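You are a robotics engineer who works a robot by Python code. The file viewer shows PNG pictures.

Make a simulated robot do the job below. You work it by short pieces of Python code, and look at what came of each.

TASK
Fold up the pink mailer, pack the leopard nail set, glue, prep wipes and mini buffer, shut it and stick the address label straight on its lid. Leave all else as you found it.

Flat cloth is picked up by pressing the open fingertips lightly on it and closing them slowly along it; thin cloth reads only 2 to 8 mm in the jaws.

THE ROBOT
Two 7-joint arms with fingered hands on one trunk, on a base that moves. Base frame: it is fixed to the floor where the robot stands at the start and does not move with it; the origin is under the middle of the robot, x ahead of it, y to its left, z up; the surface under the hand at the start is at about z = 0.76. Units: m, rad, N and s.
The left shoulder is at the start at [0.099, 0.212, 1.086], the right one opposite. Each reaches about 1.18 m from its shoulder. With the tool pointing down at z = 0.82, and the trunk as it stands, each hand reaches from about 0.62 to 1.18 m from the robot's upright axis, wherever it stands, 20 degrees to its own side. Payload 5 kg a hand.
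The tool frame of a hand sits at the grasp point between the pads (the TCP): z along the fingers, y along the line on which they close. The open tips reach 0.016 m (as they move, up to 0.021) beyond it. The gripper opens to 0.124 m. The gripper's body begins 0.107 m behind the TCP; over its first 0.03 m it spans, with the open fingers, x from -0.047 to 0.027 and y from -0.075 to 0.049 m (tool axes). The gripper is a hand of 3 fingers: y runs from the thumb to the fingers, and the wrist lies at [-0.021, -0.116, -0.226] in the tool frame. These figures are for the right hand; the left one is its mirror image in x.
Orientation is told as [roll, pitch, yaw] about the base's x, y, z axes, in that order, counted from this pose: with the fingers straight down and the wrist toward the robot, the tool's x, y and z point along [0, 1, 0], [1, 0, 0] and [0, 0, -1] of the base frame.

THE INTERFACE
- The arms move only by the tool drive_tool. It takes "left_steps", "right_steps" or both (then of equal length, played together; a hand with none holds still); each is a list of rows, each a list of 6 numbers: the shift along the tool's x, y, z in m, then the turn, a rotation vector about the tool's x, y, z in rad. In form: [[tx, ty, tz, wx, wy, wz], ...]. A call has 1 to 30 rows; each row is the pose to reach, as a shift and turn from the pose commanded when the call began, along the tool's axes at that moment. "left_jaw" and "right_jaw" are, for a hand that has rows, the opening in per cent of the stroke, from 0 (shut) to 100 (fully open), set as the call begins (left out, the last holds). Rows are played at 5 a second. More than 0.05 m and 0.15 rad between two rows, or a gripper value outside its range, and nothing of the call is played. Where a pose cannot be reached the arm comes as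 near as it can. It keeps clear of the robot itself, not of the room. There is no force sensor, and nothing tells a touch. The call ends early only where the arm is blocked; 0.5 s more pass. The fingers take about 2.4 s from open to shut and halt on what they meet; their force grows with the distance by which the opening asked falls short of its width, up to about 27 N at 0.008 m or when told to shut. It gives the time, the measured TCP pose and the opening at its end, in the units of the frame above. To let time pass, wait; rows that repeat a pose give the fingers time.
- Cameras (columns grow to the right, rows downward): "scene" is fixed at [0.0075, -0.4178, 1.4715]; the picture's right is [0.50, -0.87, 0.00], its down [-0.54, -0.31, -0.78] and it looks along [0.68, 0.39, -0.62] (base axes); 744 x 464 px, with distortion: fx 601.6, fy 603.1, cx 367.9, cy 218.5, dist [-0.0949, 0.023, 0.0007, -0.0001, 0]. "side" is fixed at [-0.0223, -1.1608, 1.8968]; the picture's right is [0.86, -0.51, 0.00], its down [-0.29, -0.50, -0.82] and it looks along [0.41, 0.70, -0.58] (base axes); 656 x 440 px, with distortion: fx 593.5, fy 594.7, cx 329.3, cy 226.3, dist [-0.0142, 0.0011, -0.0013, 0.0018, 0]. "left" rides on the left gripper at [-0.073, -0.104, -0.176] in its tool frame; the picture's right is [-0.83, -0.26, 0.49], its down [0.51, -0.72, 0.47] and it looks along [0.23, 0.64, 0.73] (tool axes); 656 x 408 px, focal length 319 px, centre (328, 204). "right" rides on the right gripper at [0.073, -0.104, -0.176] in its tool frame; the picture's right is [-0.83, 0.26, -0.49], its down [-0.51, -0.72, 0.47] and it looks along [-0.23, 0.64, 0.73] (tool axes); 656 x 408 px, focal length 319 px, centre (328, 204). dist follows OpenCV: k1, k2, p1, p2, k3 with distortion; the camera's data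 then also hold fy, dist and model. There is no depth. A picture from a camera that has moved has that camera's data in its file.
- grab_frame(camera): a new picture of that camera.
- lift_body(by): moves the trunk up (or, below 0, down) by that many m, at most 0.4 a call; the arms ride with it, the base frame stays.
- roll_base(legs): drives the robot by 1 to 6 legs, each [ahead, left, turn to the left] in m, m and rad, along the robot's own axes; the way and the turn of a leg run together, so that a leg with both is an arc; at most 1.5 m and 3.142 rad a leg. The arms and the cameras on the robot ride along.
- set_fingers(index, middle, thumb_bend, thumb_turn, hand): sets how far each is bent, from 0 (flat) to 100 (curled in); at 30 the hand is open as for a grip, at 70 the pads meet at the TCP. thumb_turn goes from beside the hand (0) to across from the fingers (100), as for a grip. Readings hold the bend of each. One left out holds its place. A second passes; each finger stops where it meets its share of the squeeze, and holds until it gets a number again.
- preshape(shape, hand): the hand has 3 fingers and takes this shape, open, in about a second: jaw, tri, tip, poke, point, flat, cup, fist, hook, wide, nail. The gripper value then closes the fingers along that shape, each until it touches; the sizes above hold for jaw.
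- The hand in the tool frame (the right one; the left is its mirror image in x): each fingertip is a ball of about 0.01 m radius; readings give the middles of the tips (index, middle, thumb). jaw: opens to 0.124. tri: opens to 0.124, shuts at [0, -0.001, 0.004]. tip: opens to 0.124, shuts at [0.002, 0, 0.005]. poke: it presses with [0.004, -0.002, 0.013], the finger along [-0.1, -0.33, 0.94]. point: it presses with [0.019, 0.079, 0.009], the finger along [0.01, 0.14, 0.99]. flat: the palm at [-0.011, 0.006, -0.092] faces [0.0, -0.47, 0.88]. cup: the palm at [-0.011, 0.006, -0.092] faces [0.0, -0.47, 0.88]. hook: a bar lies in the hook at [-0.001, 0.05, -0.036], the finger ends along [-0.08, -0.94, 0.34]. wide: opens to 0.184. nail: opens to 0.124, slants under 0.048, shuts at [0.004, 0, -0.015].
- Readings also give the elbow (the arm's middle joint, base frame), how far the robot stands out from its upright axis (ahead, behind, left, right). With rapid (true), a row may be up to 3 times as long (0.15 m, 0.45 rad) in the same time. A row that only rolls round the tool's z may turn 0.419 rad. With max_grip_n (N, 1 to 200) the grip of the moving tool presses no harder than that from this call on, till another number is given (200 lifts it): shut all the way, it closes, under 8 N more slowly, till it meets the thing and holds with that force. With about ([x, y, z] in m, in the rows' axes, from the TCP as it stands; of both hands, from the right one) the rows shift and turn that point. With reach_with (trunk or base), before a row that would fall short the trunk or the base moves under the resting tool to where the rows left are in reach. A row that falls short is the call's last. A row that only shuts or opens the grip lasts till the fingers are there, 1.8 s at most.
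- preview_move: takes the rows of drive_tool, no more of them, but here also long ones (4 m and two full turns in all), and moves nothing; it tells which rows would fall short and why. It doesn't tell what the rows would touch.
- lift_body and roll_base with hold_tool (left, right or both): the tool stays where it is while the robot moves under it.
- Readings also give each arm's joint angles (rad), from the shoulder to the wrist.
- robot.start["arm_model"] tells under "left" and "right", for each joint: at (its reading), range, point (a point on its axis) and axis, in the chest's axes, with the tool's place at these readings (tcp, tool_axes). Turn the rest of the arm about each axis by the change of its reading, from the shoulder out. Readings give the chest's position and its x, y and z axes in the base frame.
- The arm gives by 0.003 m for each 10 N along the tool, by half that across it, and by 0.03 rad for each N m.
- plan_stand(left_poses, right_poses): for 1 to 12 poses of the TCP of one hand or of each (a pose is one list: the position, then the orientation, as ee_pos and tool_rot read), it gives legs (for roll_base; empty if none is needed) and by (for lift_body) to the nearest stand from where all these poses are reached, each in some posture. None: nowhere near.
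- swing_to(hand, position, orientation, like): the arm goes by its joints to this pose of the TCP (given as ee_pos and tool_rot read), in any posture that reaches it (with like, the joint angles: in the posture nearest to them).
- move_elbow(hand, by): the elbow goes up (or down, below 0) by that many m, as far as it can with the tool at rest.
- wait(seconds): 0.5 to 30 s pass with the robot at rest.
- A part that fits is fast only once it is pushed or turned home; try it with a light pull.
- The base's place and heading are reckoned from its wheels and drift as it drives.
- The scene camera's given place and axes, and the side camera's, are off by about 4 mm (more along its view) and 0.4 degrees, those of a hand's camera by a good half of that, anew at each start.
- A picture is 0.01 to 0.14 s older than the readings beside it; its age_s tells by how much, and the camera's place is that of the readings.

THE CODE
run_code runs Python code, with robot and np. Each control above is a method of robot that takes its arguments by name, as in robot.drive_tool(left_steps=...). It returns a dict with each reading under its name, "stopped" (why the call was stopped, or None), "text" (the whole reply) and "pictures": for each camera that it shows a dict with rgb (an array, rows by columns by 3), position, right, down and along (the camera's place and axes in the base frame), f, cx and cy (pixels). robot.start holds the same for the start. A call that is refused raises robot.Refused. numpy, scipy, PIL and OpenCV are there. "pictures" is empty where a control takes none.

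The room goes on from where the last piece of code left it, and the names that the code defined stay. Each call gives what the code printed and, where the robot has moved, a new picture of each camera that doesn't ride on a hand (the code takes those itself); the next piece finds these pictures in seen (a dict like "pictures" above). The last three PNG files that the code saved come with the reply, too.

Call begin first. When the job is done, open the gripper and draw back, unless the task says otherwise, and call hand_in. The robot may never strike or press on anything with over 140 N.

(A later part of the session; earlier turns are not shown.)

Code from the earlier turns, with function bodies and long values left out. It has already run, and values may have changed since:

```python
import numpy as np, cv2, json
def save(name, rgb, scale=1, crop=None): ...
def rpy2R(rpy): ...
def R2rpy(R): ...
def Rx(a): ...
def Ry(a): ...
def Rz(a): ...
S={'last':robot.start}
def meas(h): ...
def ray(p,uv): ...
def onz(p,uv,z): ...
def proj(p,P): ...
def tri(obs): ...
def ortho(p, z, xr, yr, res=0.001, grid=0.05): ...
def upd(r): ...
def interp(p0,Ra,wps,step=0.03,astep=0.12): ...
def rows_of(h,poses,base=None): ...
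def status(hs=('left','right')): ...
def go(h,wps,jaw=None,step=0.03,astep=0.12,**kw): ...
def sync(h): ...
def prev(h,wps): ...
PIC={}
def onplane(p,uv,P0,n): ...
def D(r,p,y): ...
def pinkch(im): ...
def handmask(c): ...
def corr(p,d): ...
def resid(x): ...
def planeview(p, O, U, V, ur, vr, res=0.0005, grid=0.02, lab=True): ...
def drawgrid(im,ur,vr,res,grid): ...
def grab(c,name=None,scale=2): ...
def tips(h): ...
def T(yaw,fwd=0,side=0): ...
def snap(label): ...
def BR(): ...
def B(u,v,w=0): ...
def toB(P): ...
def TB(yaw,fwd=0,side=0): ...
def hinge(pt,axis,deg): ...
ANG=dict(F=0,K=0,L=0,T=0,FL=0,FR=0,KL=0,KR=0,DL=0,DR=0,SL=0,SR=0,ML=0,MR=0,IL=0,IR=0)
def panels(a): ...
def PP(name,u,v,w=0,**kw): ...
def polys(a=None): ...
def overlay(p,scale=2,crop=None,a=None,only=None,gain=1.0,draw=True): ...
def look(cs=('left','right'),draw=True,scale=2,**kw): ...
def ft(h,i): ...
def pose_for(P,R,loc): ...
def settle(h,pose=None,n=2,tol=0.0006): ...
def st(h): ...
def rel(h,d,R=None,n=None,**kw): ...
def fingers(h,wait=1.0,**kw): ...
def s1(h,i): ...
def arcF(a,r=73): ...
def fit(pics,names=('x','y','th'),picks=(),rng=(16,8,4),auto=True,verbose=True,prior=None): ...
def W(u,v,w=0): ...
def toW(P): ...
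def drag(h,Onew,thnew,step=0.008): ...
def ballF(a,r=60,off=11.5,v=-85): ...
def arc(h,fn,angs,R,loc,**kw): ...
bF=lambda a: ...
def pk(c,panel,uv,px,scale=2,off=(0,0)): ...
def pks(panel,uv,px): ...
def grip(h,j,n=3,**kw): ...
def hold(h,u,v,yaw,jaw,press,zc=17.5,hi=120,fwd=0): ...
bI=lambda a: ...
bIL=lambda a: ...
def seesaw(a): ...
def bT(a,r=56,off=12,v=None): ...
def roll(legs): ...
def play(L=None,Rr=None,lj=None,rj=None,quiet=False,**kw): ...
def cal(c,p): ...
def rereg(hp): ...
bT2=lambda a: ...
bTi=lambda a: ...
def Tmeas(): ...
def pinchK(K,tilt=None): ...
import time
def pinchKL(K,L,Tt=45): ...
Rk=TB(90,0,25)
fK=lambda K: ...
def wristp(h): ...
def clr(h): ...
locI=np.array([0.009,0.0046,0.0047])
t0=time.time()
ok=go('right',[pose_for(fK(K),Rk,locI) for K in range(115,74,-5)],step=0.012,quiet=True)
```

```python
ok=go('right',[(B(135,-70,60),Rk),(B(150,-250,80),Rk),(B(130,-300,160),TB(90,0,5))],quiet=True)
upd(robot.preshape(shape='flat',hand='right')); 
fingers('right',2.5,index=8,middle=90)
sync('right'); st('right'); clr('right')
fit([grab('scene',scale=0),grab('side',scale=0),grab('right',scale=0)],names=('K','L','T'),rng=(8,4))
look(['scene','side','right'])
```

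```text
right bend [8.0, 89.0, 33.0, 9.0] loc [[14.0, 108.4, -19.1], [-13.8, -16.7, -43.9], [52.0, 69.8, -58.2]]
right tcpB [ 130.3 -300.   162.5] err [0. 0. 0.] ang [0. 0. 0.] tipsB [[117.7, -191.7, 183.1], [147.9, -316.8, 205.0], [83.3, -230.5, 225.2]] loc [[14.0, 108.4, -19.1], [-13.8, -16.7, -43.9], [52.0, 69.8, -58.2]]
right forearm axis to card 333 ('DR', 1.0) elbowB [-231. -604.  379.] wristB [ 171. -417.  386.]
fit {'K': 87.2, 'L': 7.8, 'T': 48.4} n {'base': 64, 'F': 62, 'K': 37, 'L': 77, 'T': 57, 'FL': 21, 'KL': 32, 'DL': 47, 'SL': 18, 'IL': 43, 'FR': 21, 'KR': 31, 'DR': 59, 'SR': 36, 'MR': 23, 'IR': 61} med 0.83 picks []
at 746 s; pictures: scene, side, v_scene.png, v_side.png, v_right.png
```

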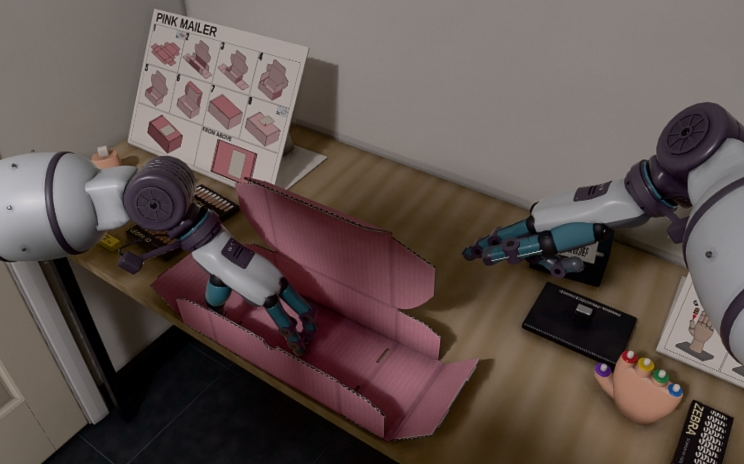

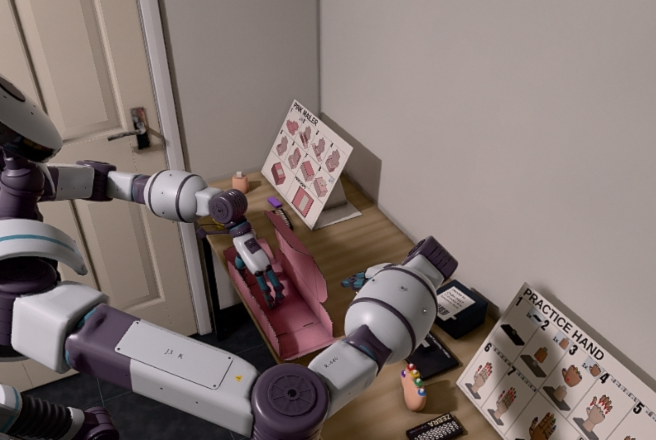

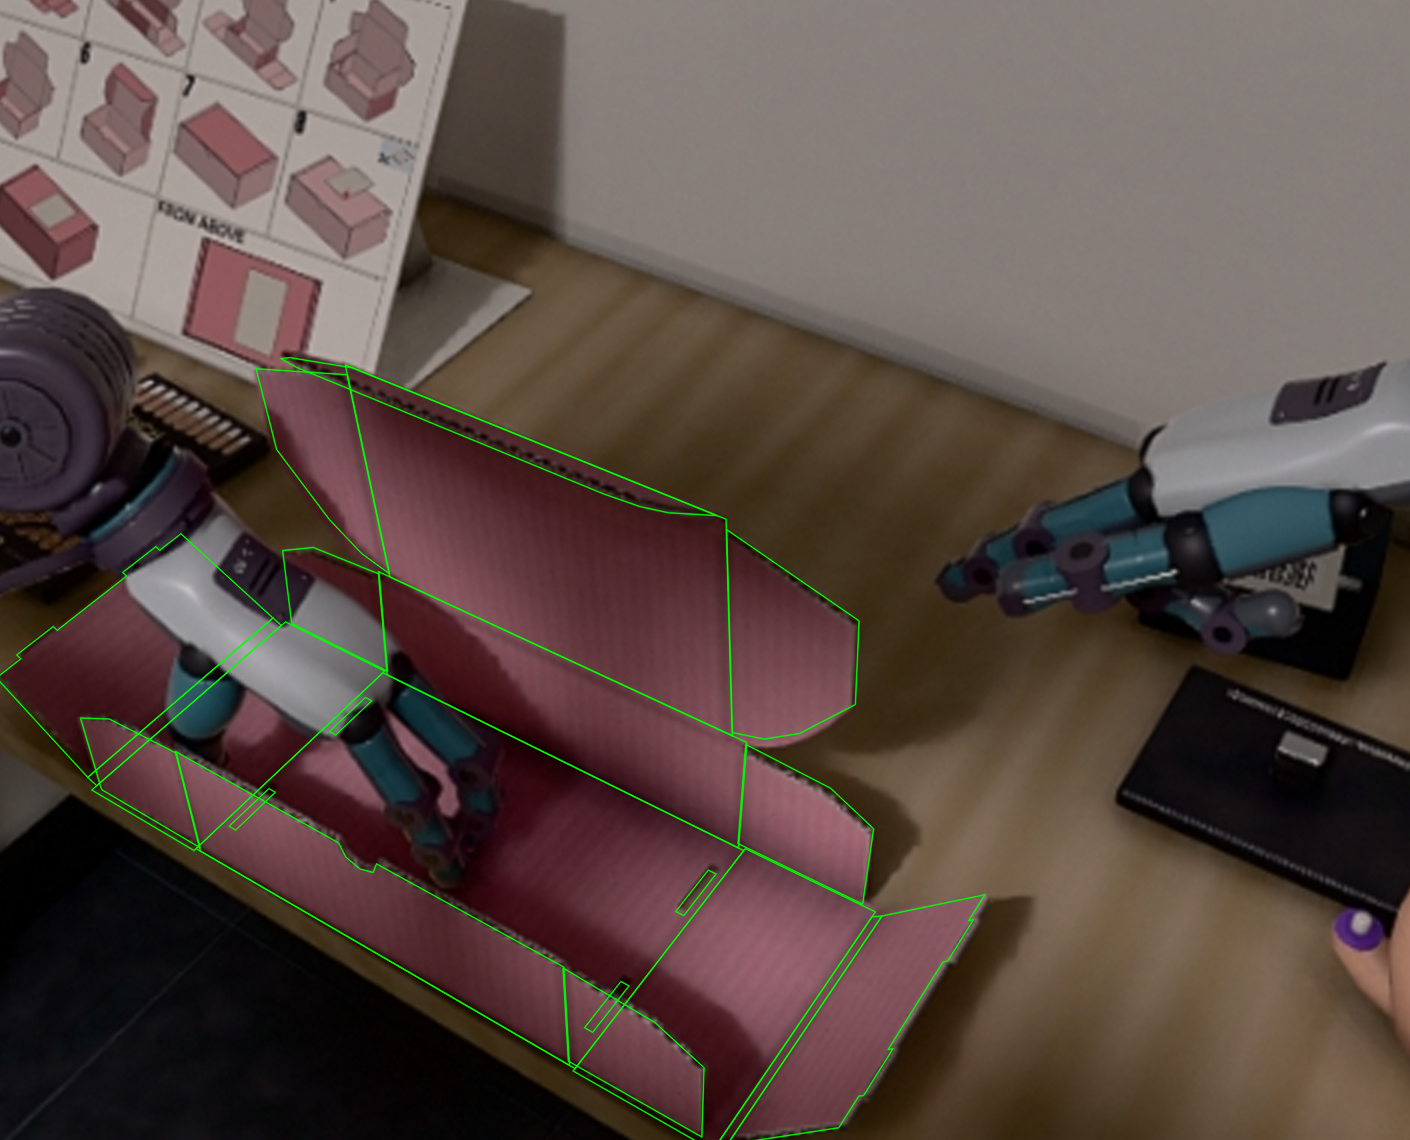

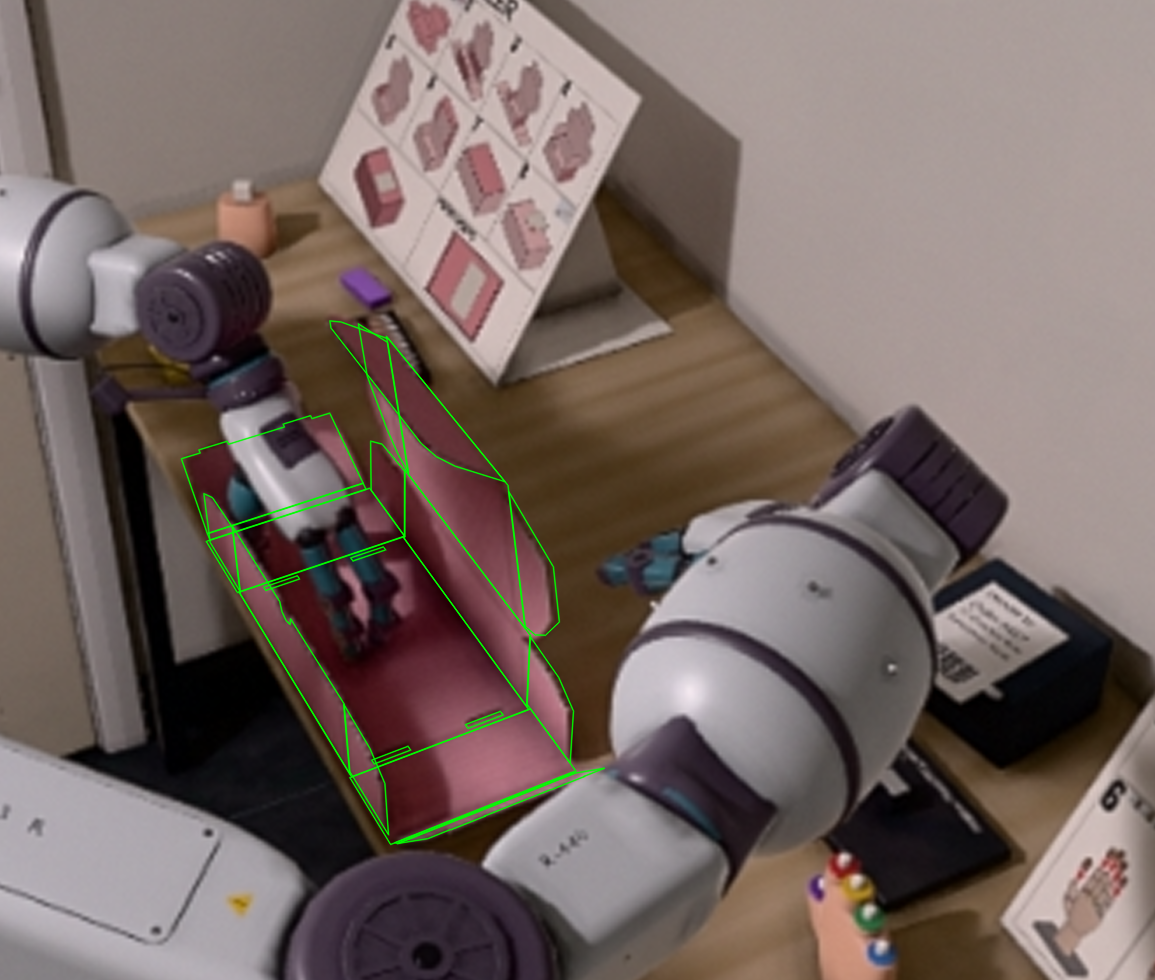

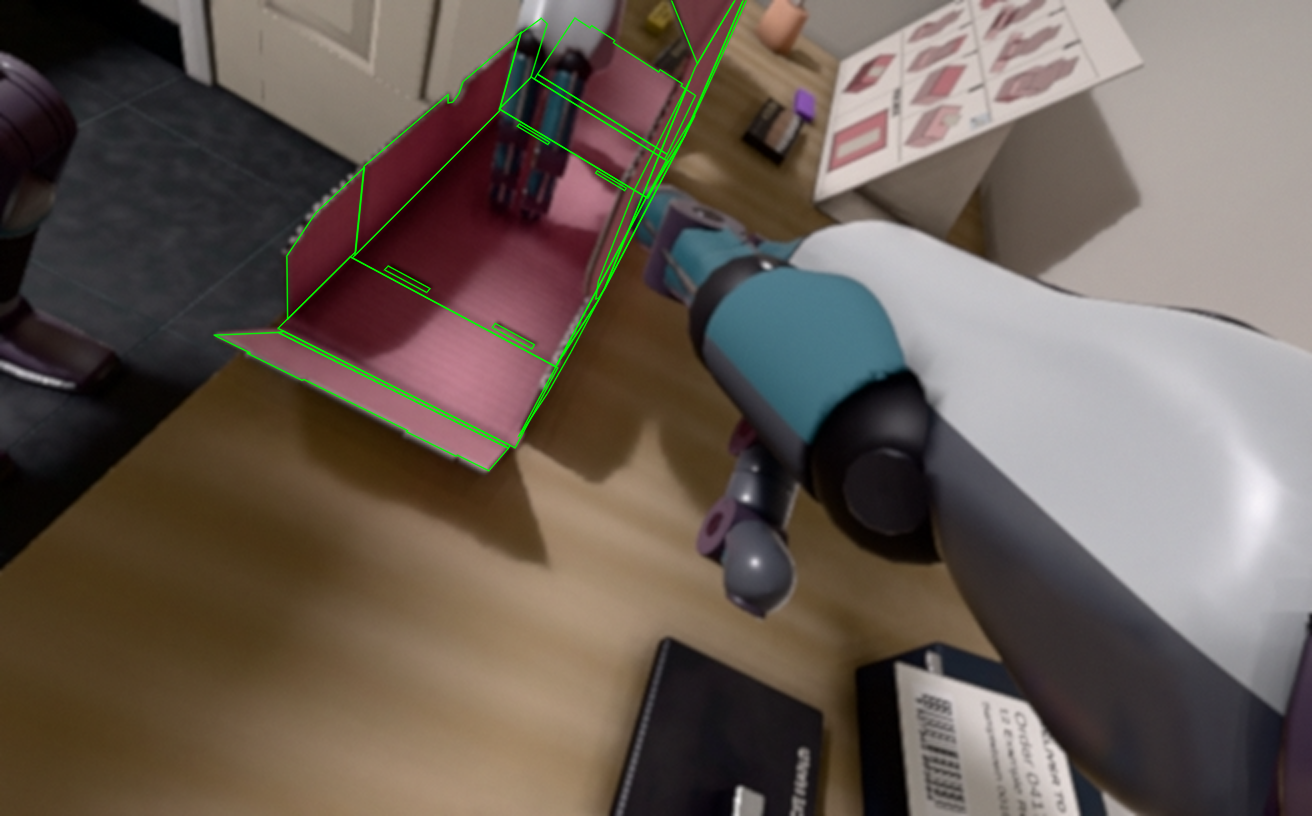

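```python
ANG.update(K=89,L=5.5)
def earP(name,a,r=58,z=38,w=-12.5):
    su=1 if name[0]=='K' else -1; sv=1 if name[1]=='L' else -1
    return PP(name,su*(74+z),sv*(112+r),w,**{name:a})
def ear_in(h,name,R,amax,a0=0):
    loc=ft(h,0)
    P0=earP(name,a0,w=-28); 
    out=np.array([0,1 if name[1]=='L' else -1,0])
    ok=go(h,[pose_for(P0+BR()@(out*0.04+[0,0,0.09]),R,loc),pose_for(P0,R,loc)],quiet=True)
    if not ok: return False
    settle(h,tol=0.002)
    ok=go(h,[pose_for(earP(name,a),R,loc) for a in list(np.arange(a0,amax,8))+[amax]],step=0.012,quiet=True)
    ANG[name]=amax; s1(h,0); return ok
Re=TB(90,-20,-12)
ear_in('right','KR',Re,132); st('left')
look(['scene','side','left'])
```

```text
right cmd tip [ 28.  -75.7  40.9] tip [ 26.4 -77.2  41. ] err [-1.6 -1.6 -0.2] loc [  8.4 114.1 -22.2]
left tcpB [-35.5  62.7  16.4] err [0.5 0.7 7.9] ang [-0.8 -0.8 -0.6] tipsB [[-23.5, -4.0, 12.7], [-0.2, 3.6, 12.4], [-55.8, 123.2, 12.6]] loc [[-8.5, 67.2, 4.8], [16.0, 66.9, 5.3], [-1.3, -63.9, 2.7]]
at 754 s; pictures: scene, side, v_scene.png, v_side.png, v_left.png
```

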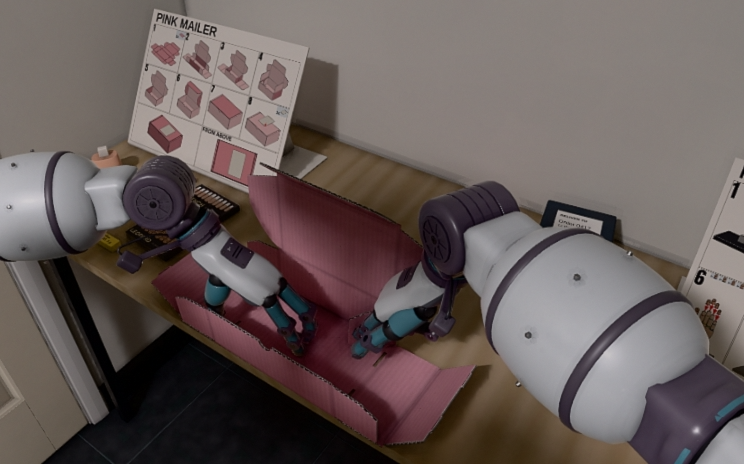

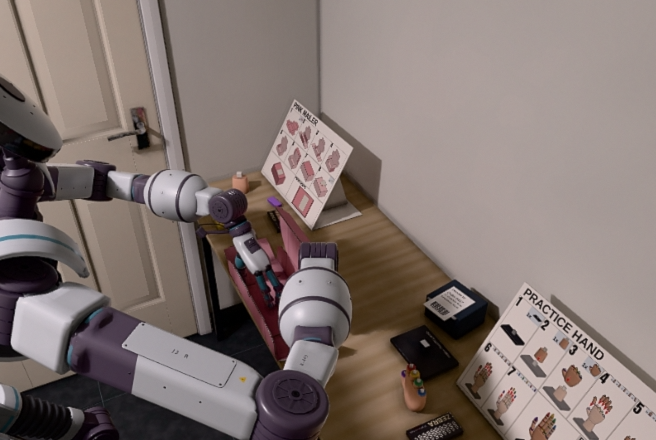

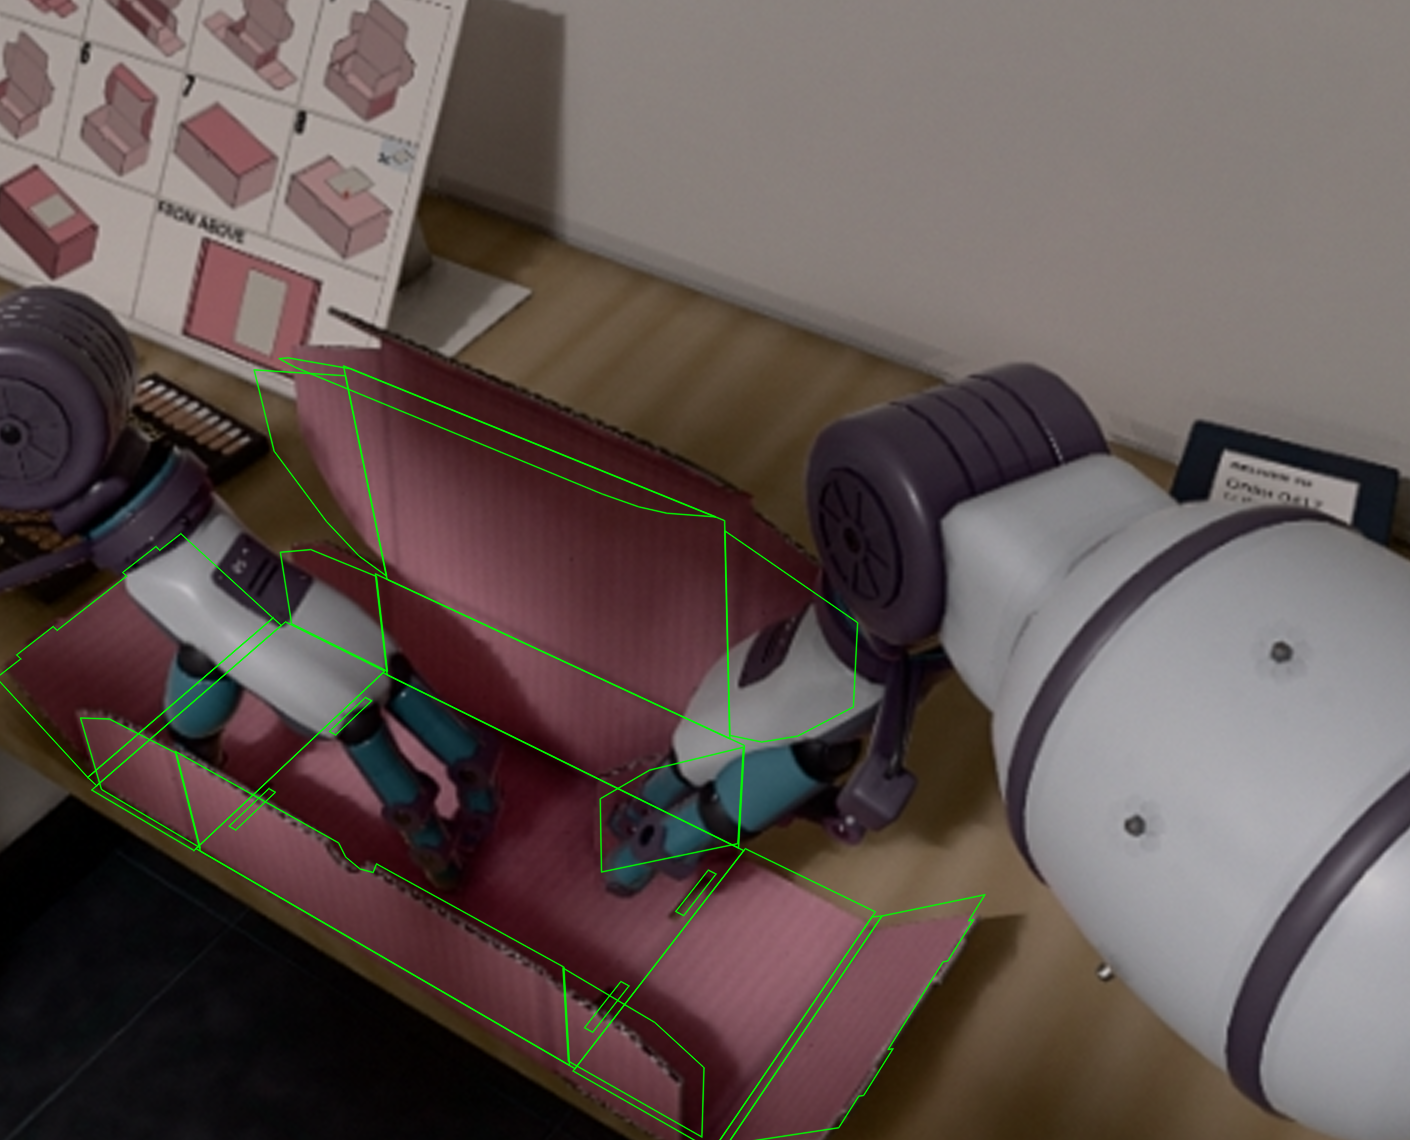

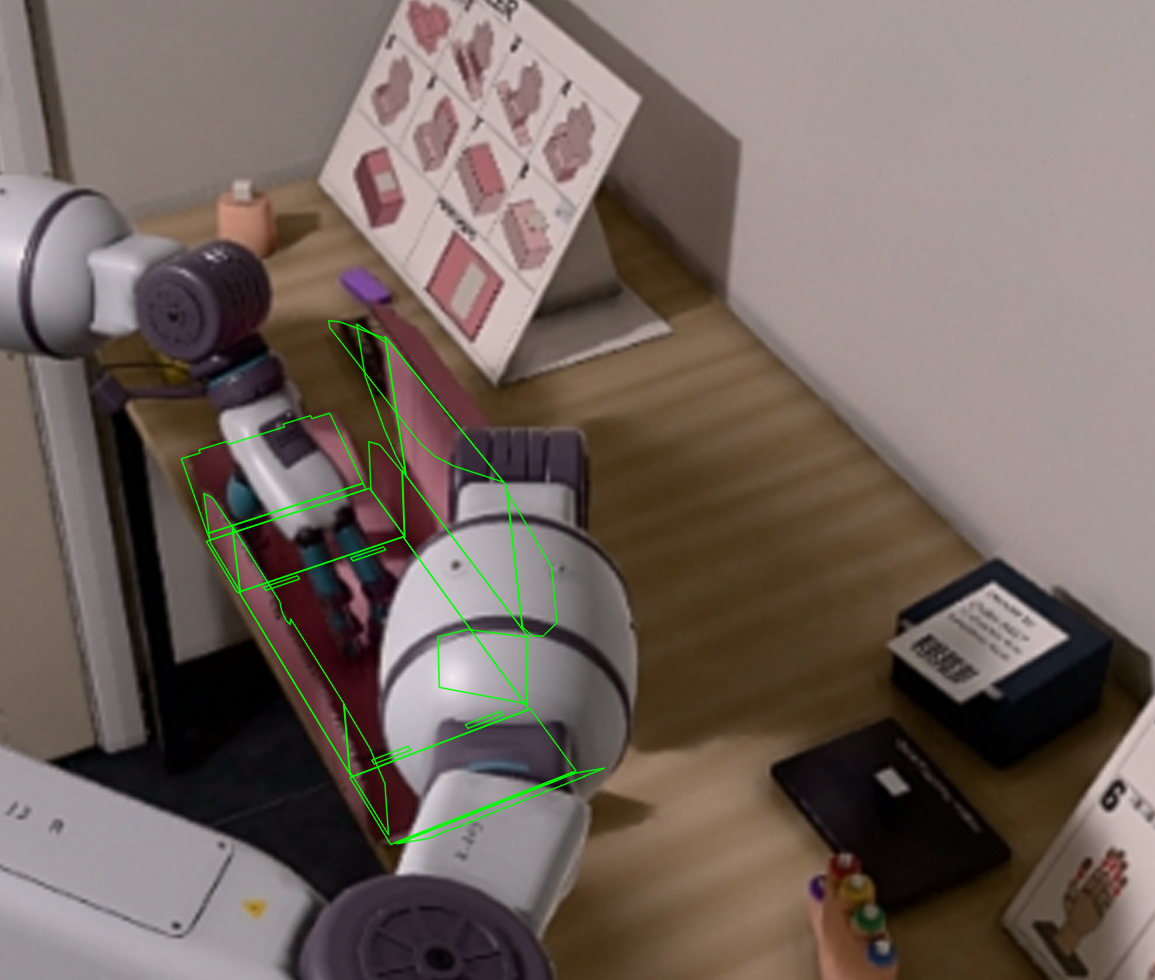

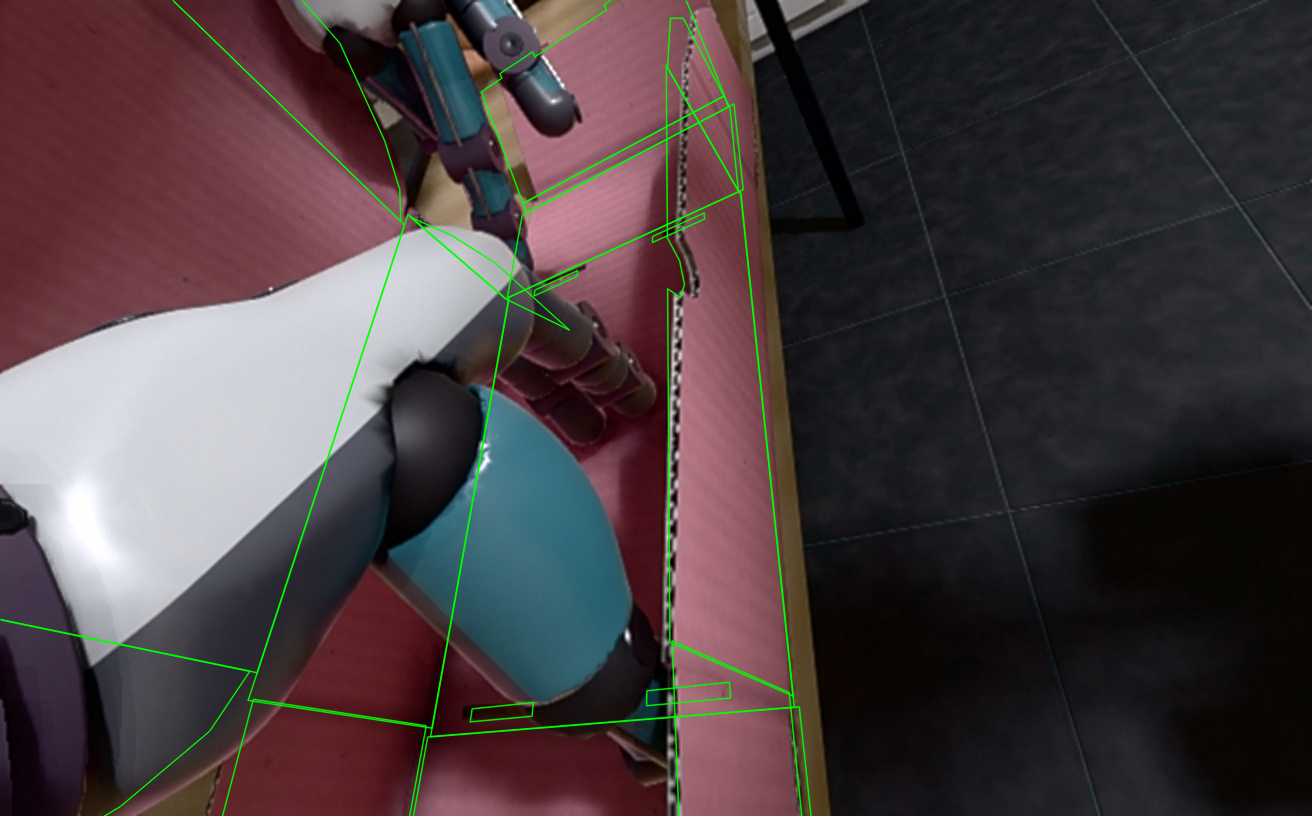

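```python
def ear_out(h,name,R,a):
    loc=ft(h,0); out=np.array([0,1 if name[1]=='L' else -1,0])
    P=earP(name,78)
    return go(h,[pose_for(earP(name,x),R,loc) for x in np.arange(a-10,77,-10)]+[pose_for(P+BR()@(out*0.02),R,loc),pose_for(P+BR()@(out*0.09+[0,0,0.10]),R,loc)],step=0.02,quiet=True)
ear_out('right','KR',Re,132)
ANG['KR']=90
pp=[grab(c,scale=0) for c in ('scene','side','right')]
fit(pp,names=('x','y','th','K','L'),rng=(12,8,4))
look(['scene','left','right'])
```

```text
fit {'x': 468.9, 'y': -37.9, 'th': -4.3, 'K': 83.5, 'L': 3.0} n {'base': 49, 'F': 55, 'K': 10, 'L': 53, 'T': 71, 'FL': 27, 'KL': 12, 'DL': 31, 'SL': 16, 'IL': 38, 'FR': 9, 'KR': 10, 'DR': 28, 'SR': 22, 'MR': 3, 'IR': 41} med 0.47 picks []
at 757 s; pictures: scene, side, v_scene.png, v_left.png, v_right.png
```

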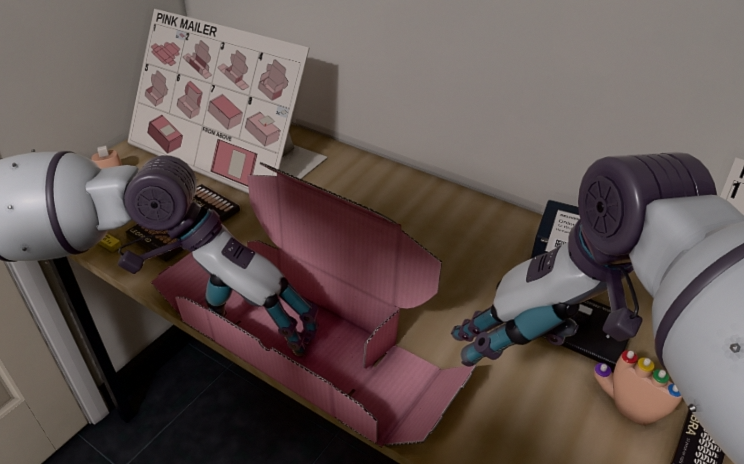

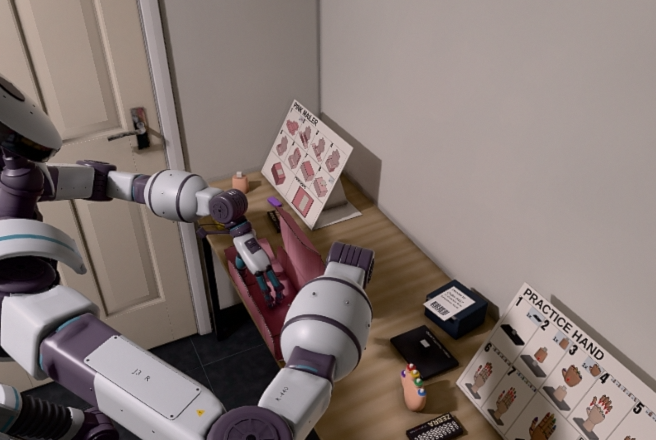

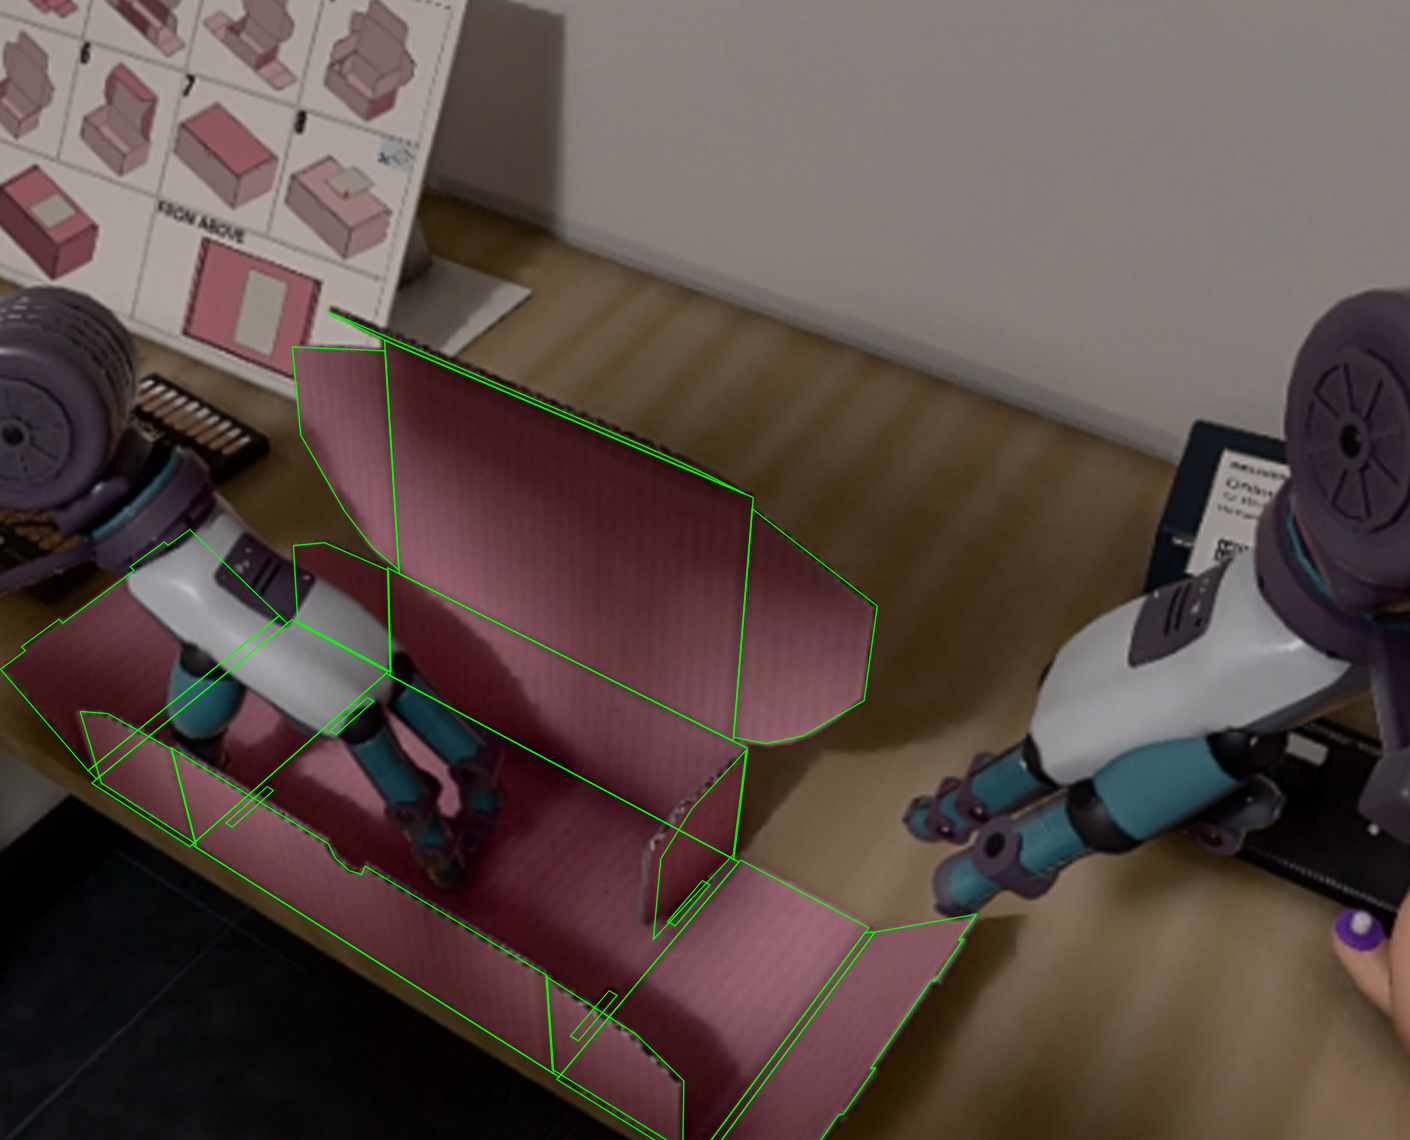

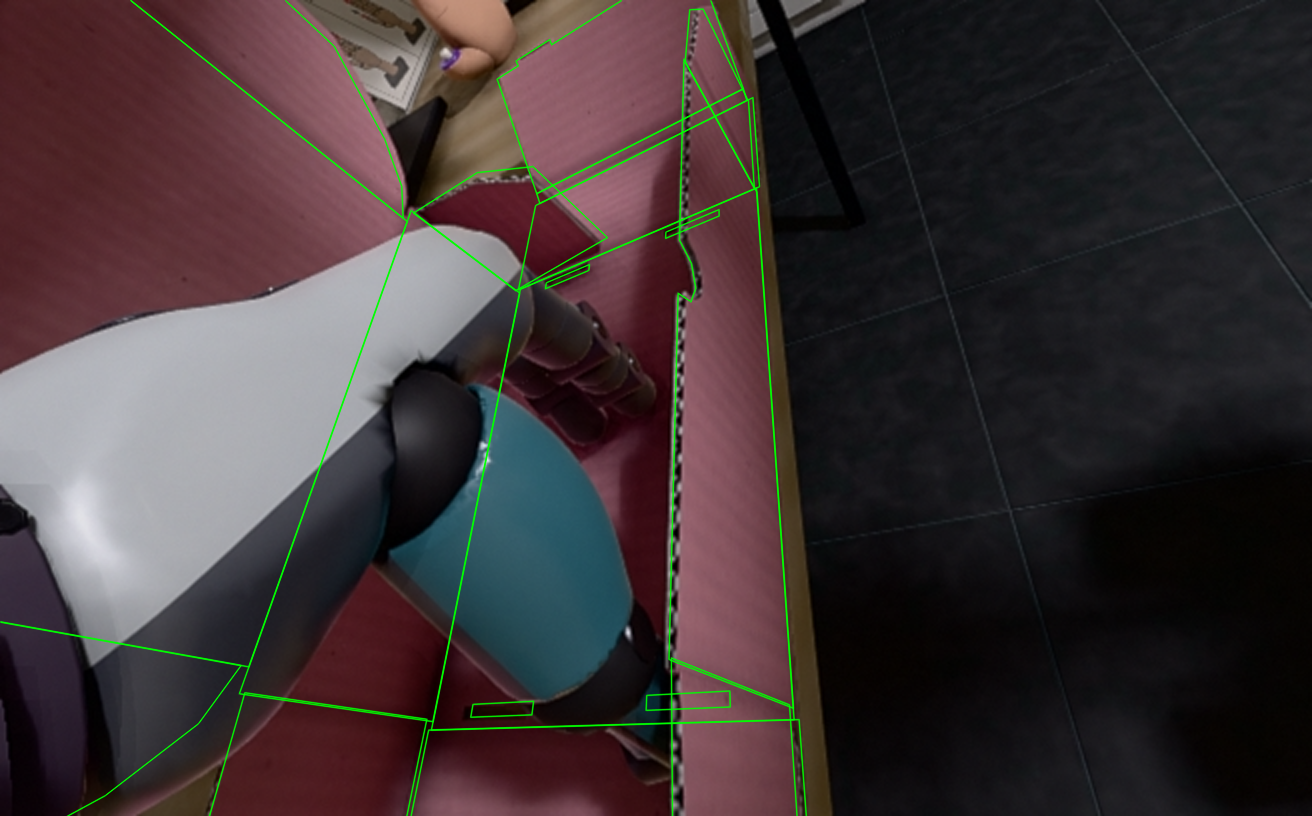

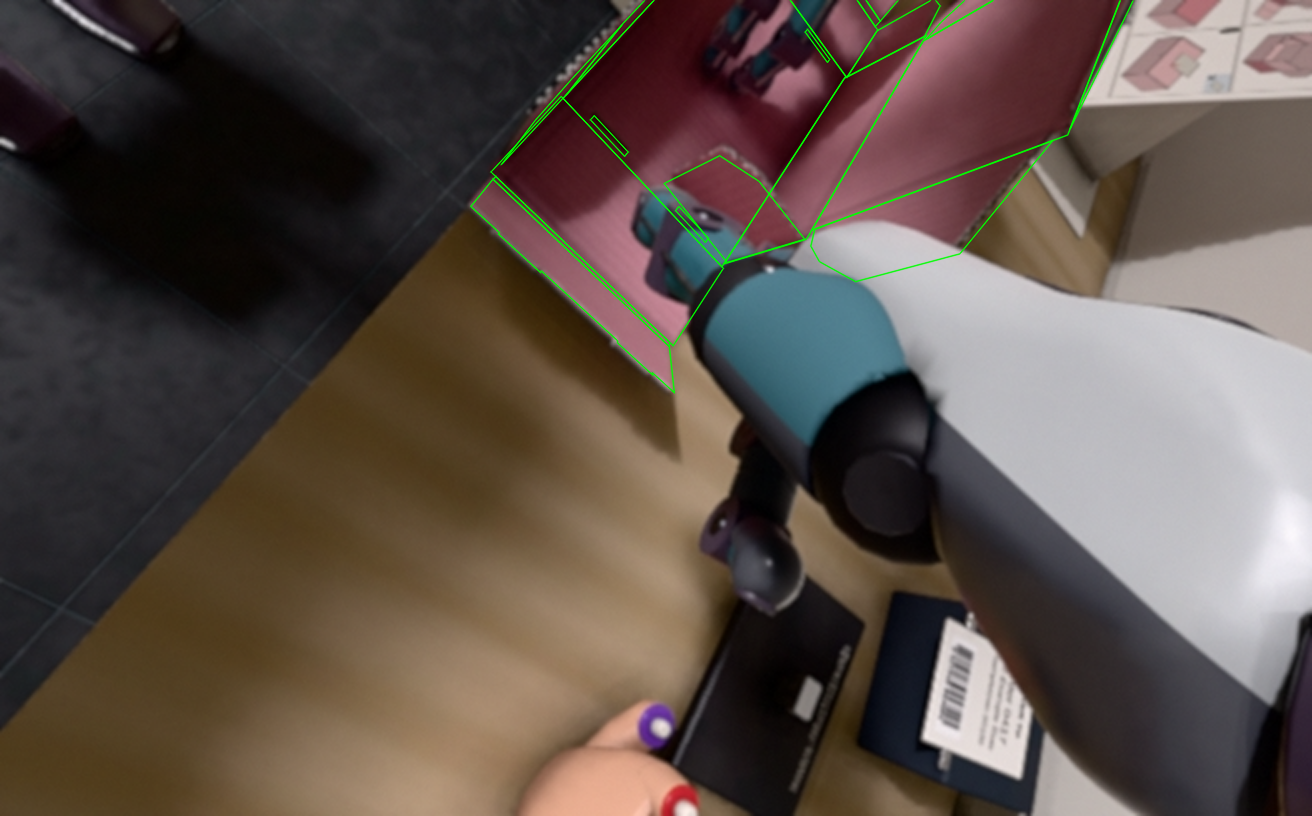

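```python
ANG['KR']=98
def earP(name,a,r=58,z=32,w=-12.5):
    su=1 if name[0]=='K' else -1; sv=1 if name[1]=='L' else -1
    return PP(name,su*(74+z),sv*(112+r),w,**{name:a})
Re=TB(90,-25,8); loc=ft('right',0); print(loc)
P0=earP('FR',0,w=-28)
print(prev('right',[pose_for(P0+BR()@np.array([0,-0.04,0.09]),Re,loc),pose_for(P0,Re,loc),pose_for(earP('FR',60),Re,loc),pose_for(earP('FR',124),Re,loc)]))
ear_in('right','FR',Re,124); st('left')
look(['scene','left'])
upd(robot.wait(seconds=4))
ear_out('right','FR',Re,124)
ANG['FR']=90
pp=[grab(c,scale=0) for c in ('scene','side','right')]
fit(pp,names=('x','y','th','K','L','F'),rng=(12,8,4))
look(['scene','left','right'])
```

```text
[ 0.0048  0.1145 -0.0241]
every row is in reach
right fingertips at the last pose, as now bent (base frame): [[0.443, -0.127, 0.795], [0.456, -0.239, 0.867], [0.401, -0.147, 0.849]]
right cmd tip [ -7.6 -79.7  38.1] tip [ -4.2 -81.2  37.2] err [ 2.4 -1.4 -0.8] loc [ -5.  121.2 -35.4]
left tcpB [-34.6  59.4  16.1] err [ 0.1 -0.5  7.6] ang [-1.1 -0.8 -0.1] tipsB [[-19.6, -6.8, 12.8], [3.6, 1.7, 13.0], [-57.8, 120.9, 11.8]] loc [[-8.5, 67.2, 4.8], [16.2, 67.1, 4.8], [-0.9, -65.8, 2.8]]
fit {'x': 468.8, 'y': -39.0, 'th': -4.4, 'K': 84.1, 'L': 2.1, 'F': 73.2} n {'base': 51, 'F': 79, 'K': 13, 'L': 54, 'T': 75, 'FL': 35, 'KL': 12, 'DL': 32, 'SL': 15, 'IL': 40, 'FR': 5, 'KR': 13, 'DR': 42, 'SR': 18, 'IR': 15, 'MR': 2} med 0.5 picks []
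at 774 s; pictures: scene, side, v_scene.png, v_left.png, v_right.png
```

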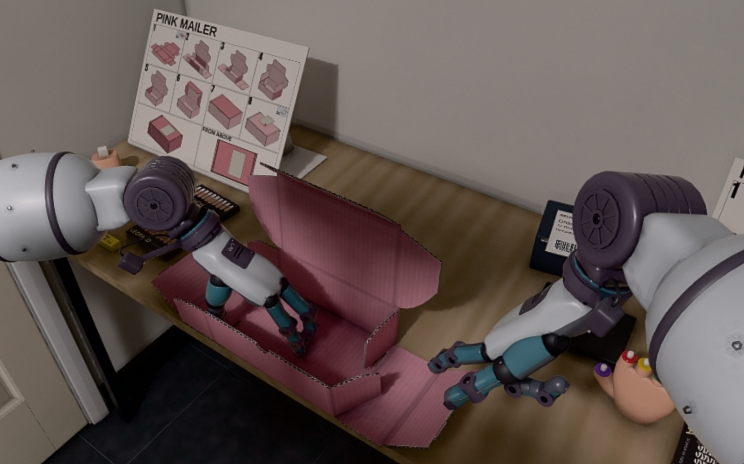

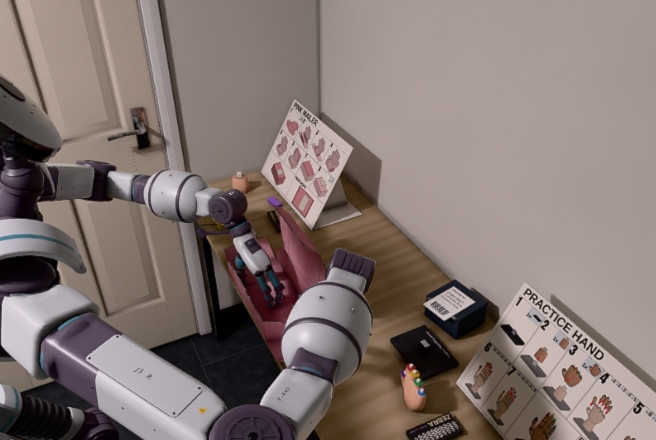

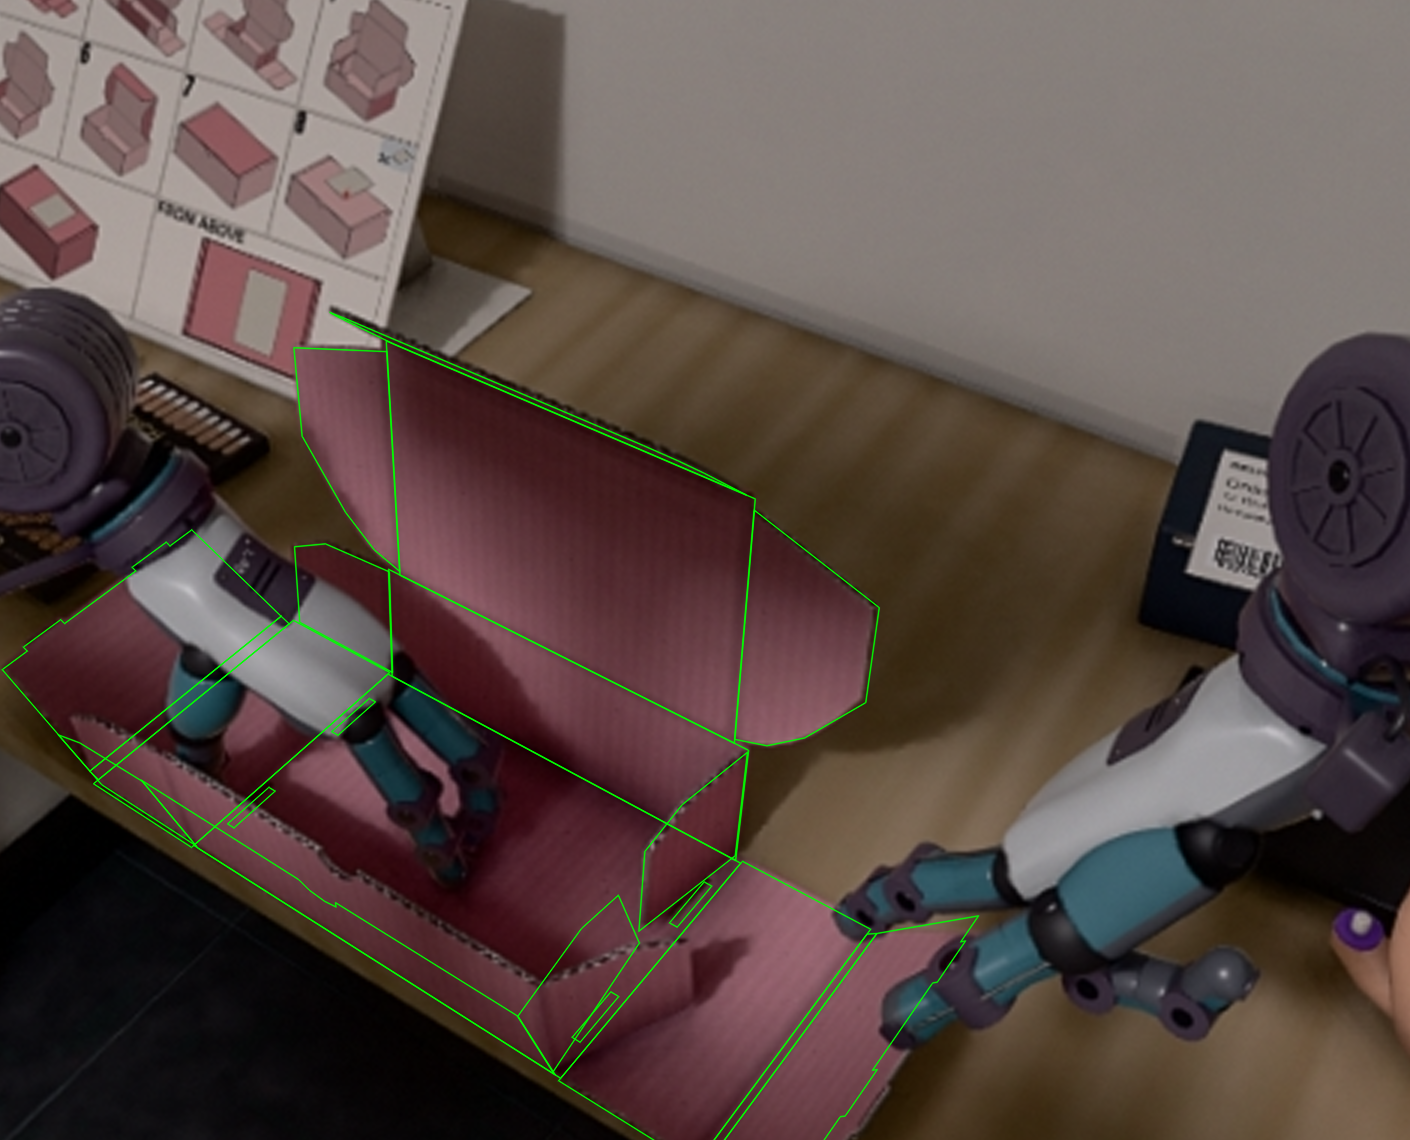

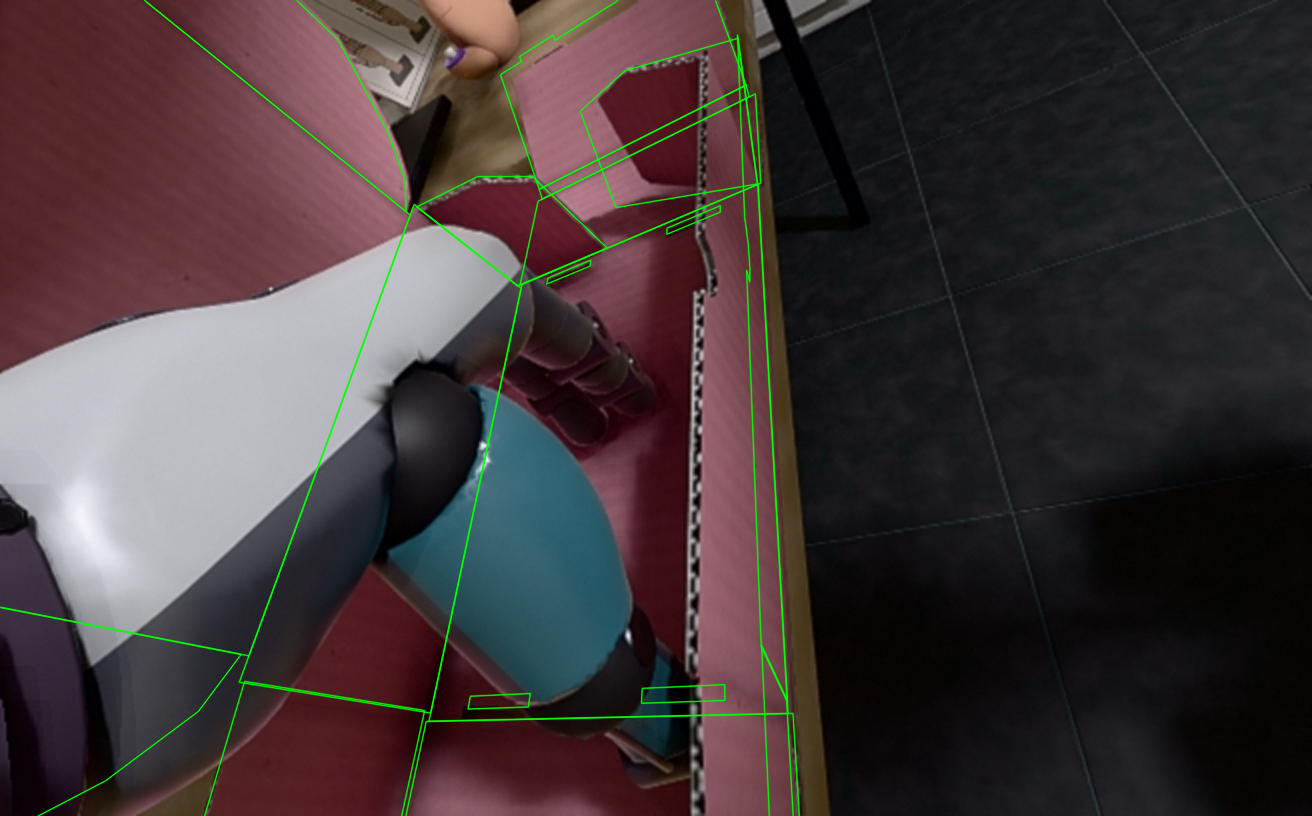

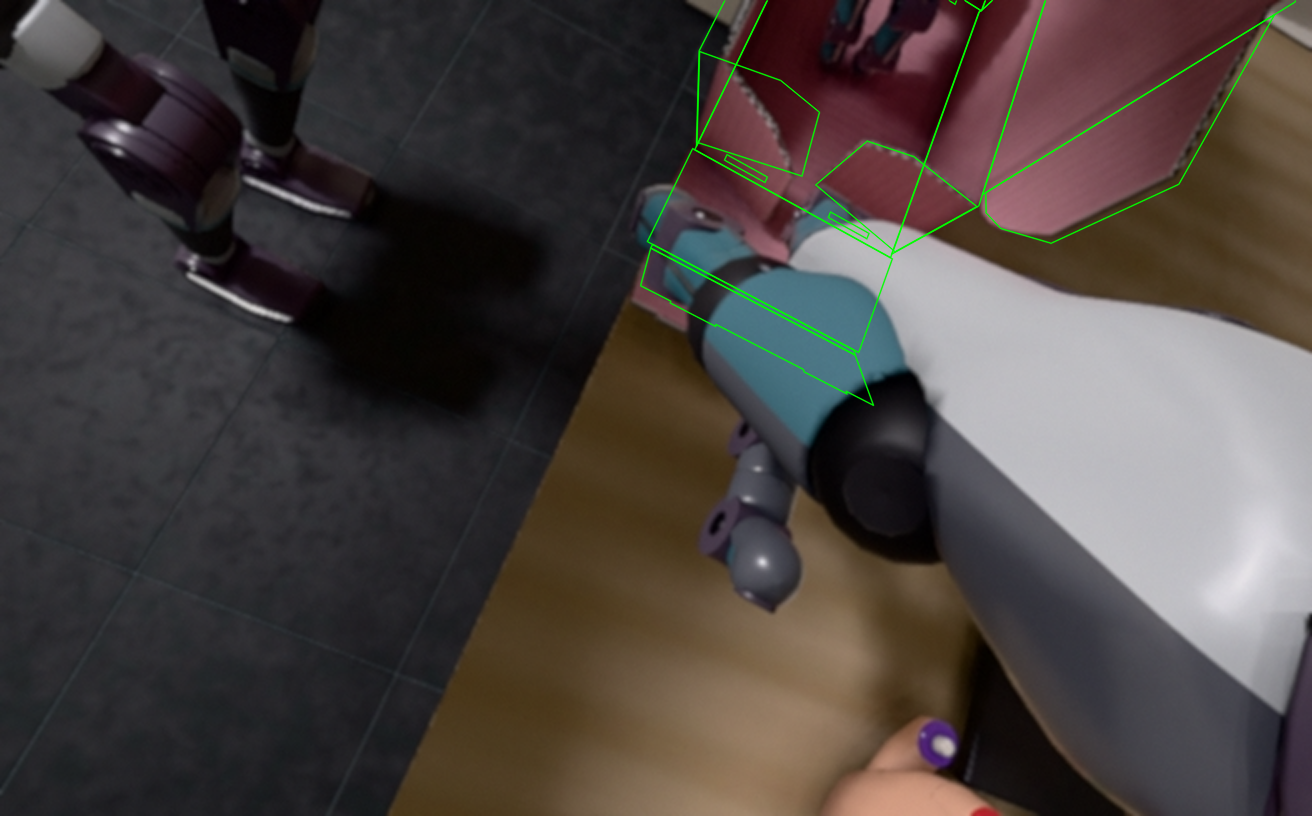

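```python
ANG.update(F=85,FR=60)
fit([],names=('F','FR'),picks=[pks('scene','FR',(-130,-182),(690,942)) if False else (PIC['scene'],'FR',(-130,-182),((690+0.5)/3-0.5+150,(942+0.5)/3-0.5+60)),(PIC['scene'],'FR',(-146,-112),((540+0.5)/3-0.5+150,(982+0.5)/3-0.5+60)),pk('left','FR',(-130,-182),(598,100)),pk('left','FR',(-146,-112),(703,58))],auto=False)
upd(robot.preshape(shape='jaw',hand='right')); sync('right')
go('right',(B(-20,-200,170),TB(0,0,15)),jaw=0,quiet=True); grip('right',0,n=3)
def fear(h,name,a,r=48,z=32):
    sv=1 if name[1]=='L' else -1
    R=TB(-sv*(a-90),0,-sv*15); return pose_for(earP(name,a,r,z),R,[-sv*0.009,0.0046,0.0047])
p,R=fear('right','FR',42)
print(prev('right',[(p+[0,0,0.09],R),(p,R),fear('right','FR',90),fear('right','FR',126)]))
look(['scene','side','right'])
```

```text
fit {'F': 86.6, 'FR': 60.8} n {} med 2.16 picks [ 0.4 -0.4  0.4  0.8 -2.1 -0.7 -3.7 -2.9]
right gap 0.0001 loc [[8.1, 5.1, 5.1], [-14.8, 5.1, 4.2], [0.4, -9.2, 2.9]]
every row is in reach
right fingertips at the last pose, as now bent (base frame): [[0.432, -0.129, 0.795], [0.444, -0.149, 0.79], [0.425, -0.144, 0.795]]
at 779 s; pictures: scene, side, v_scene.png, v_side.png, v_right.png
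```

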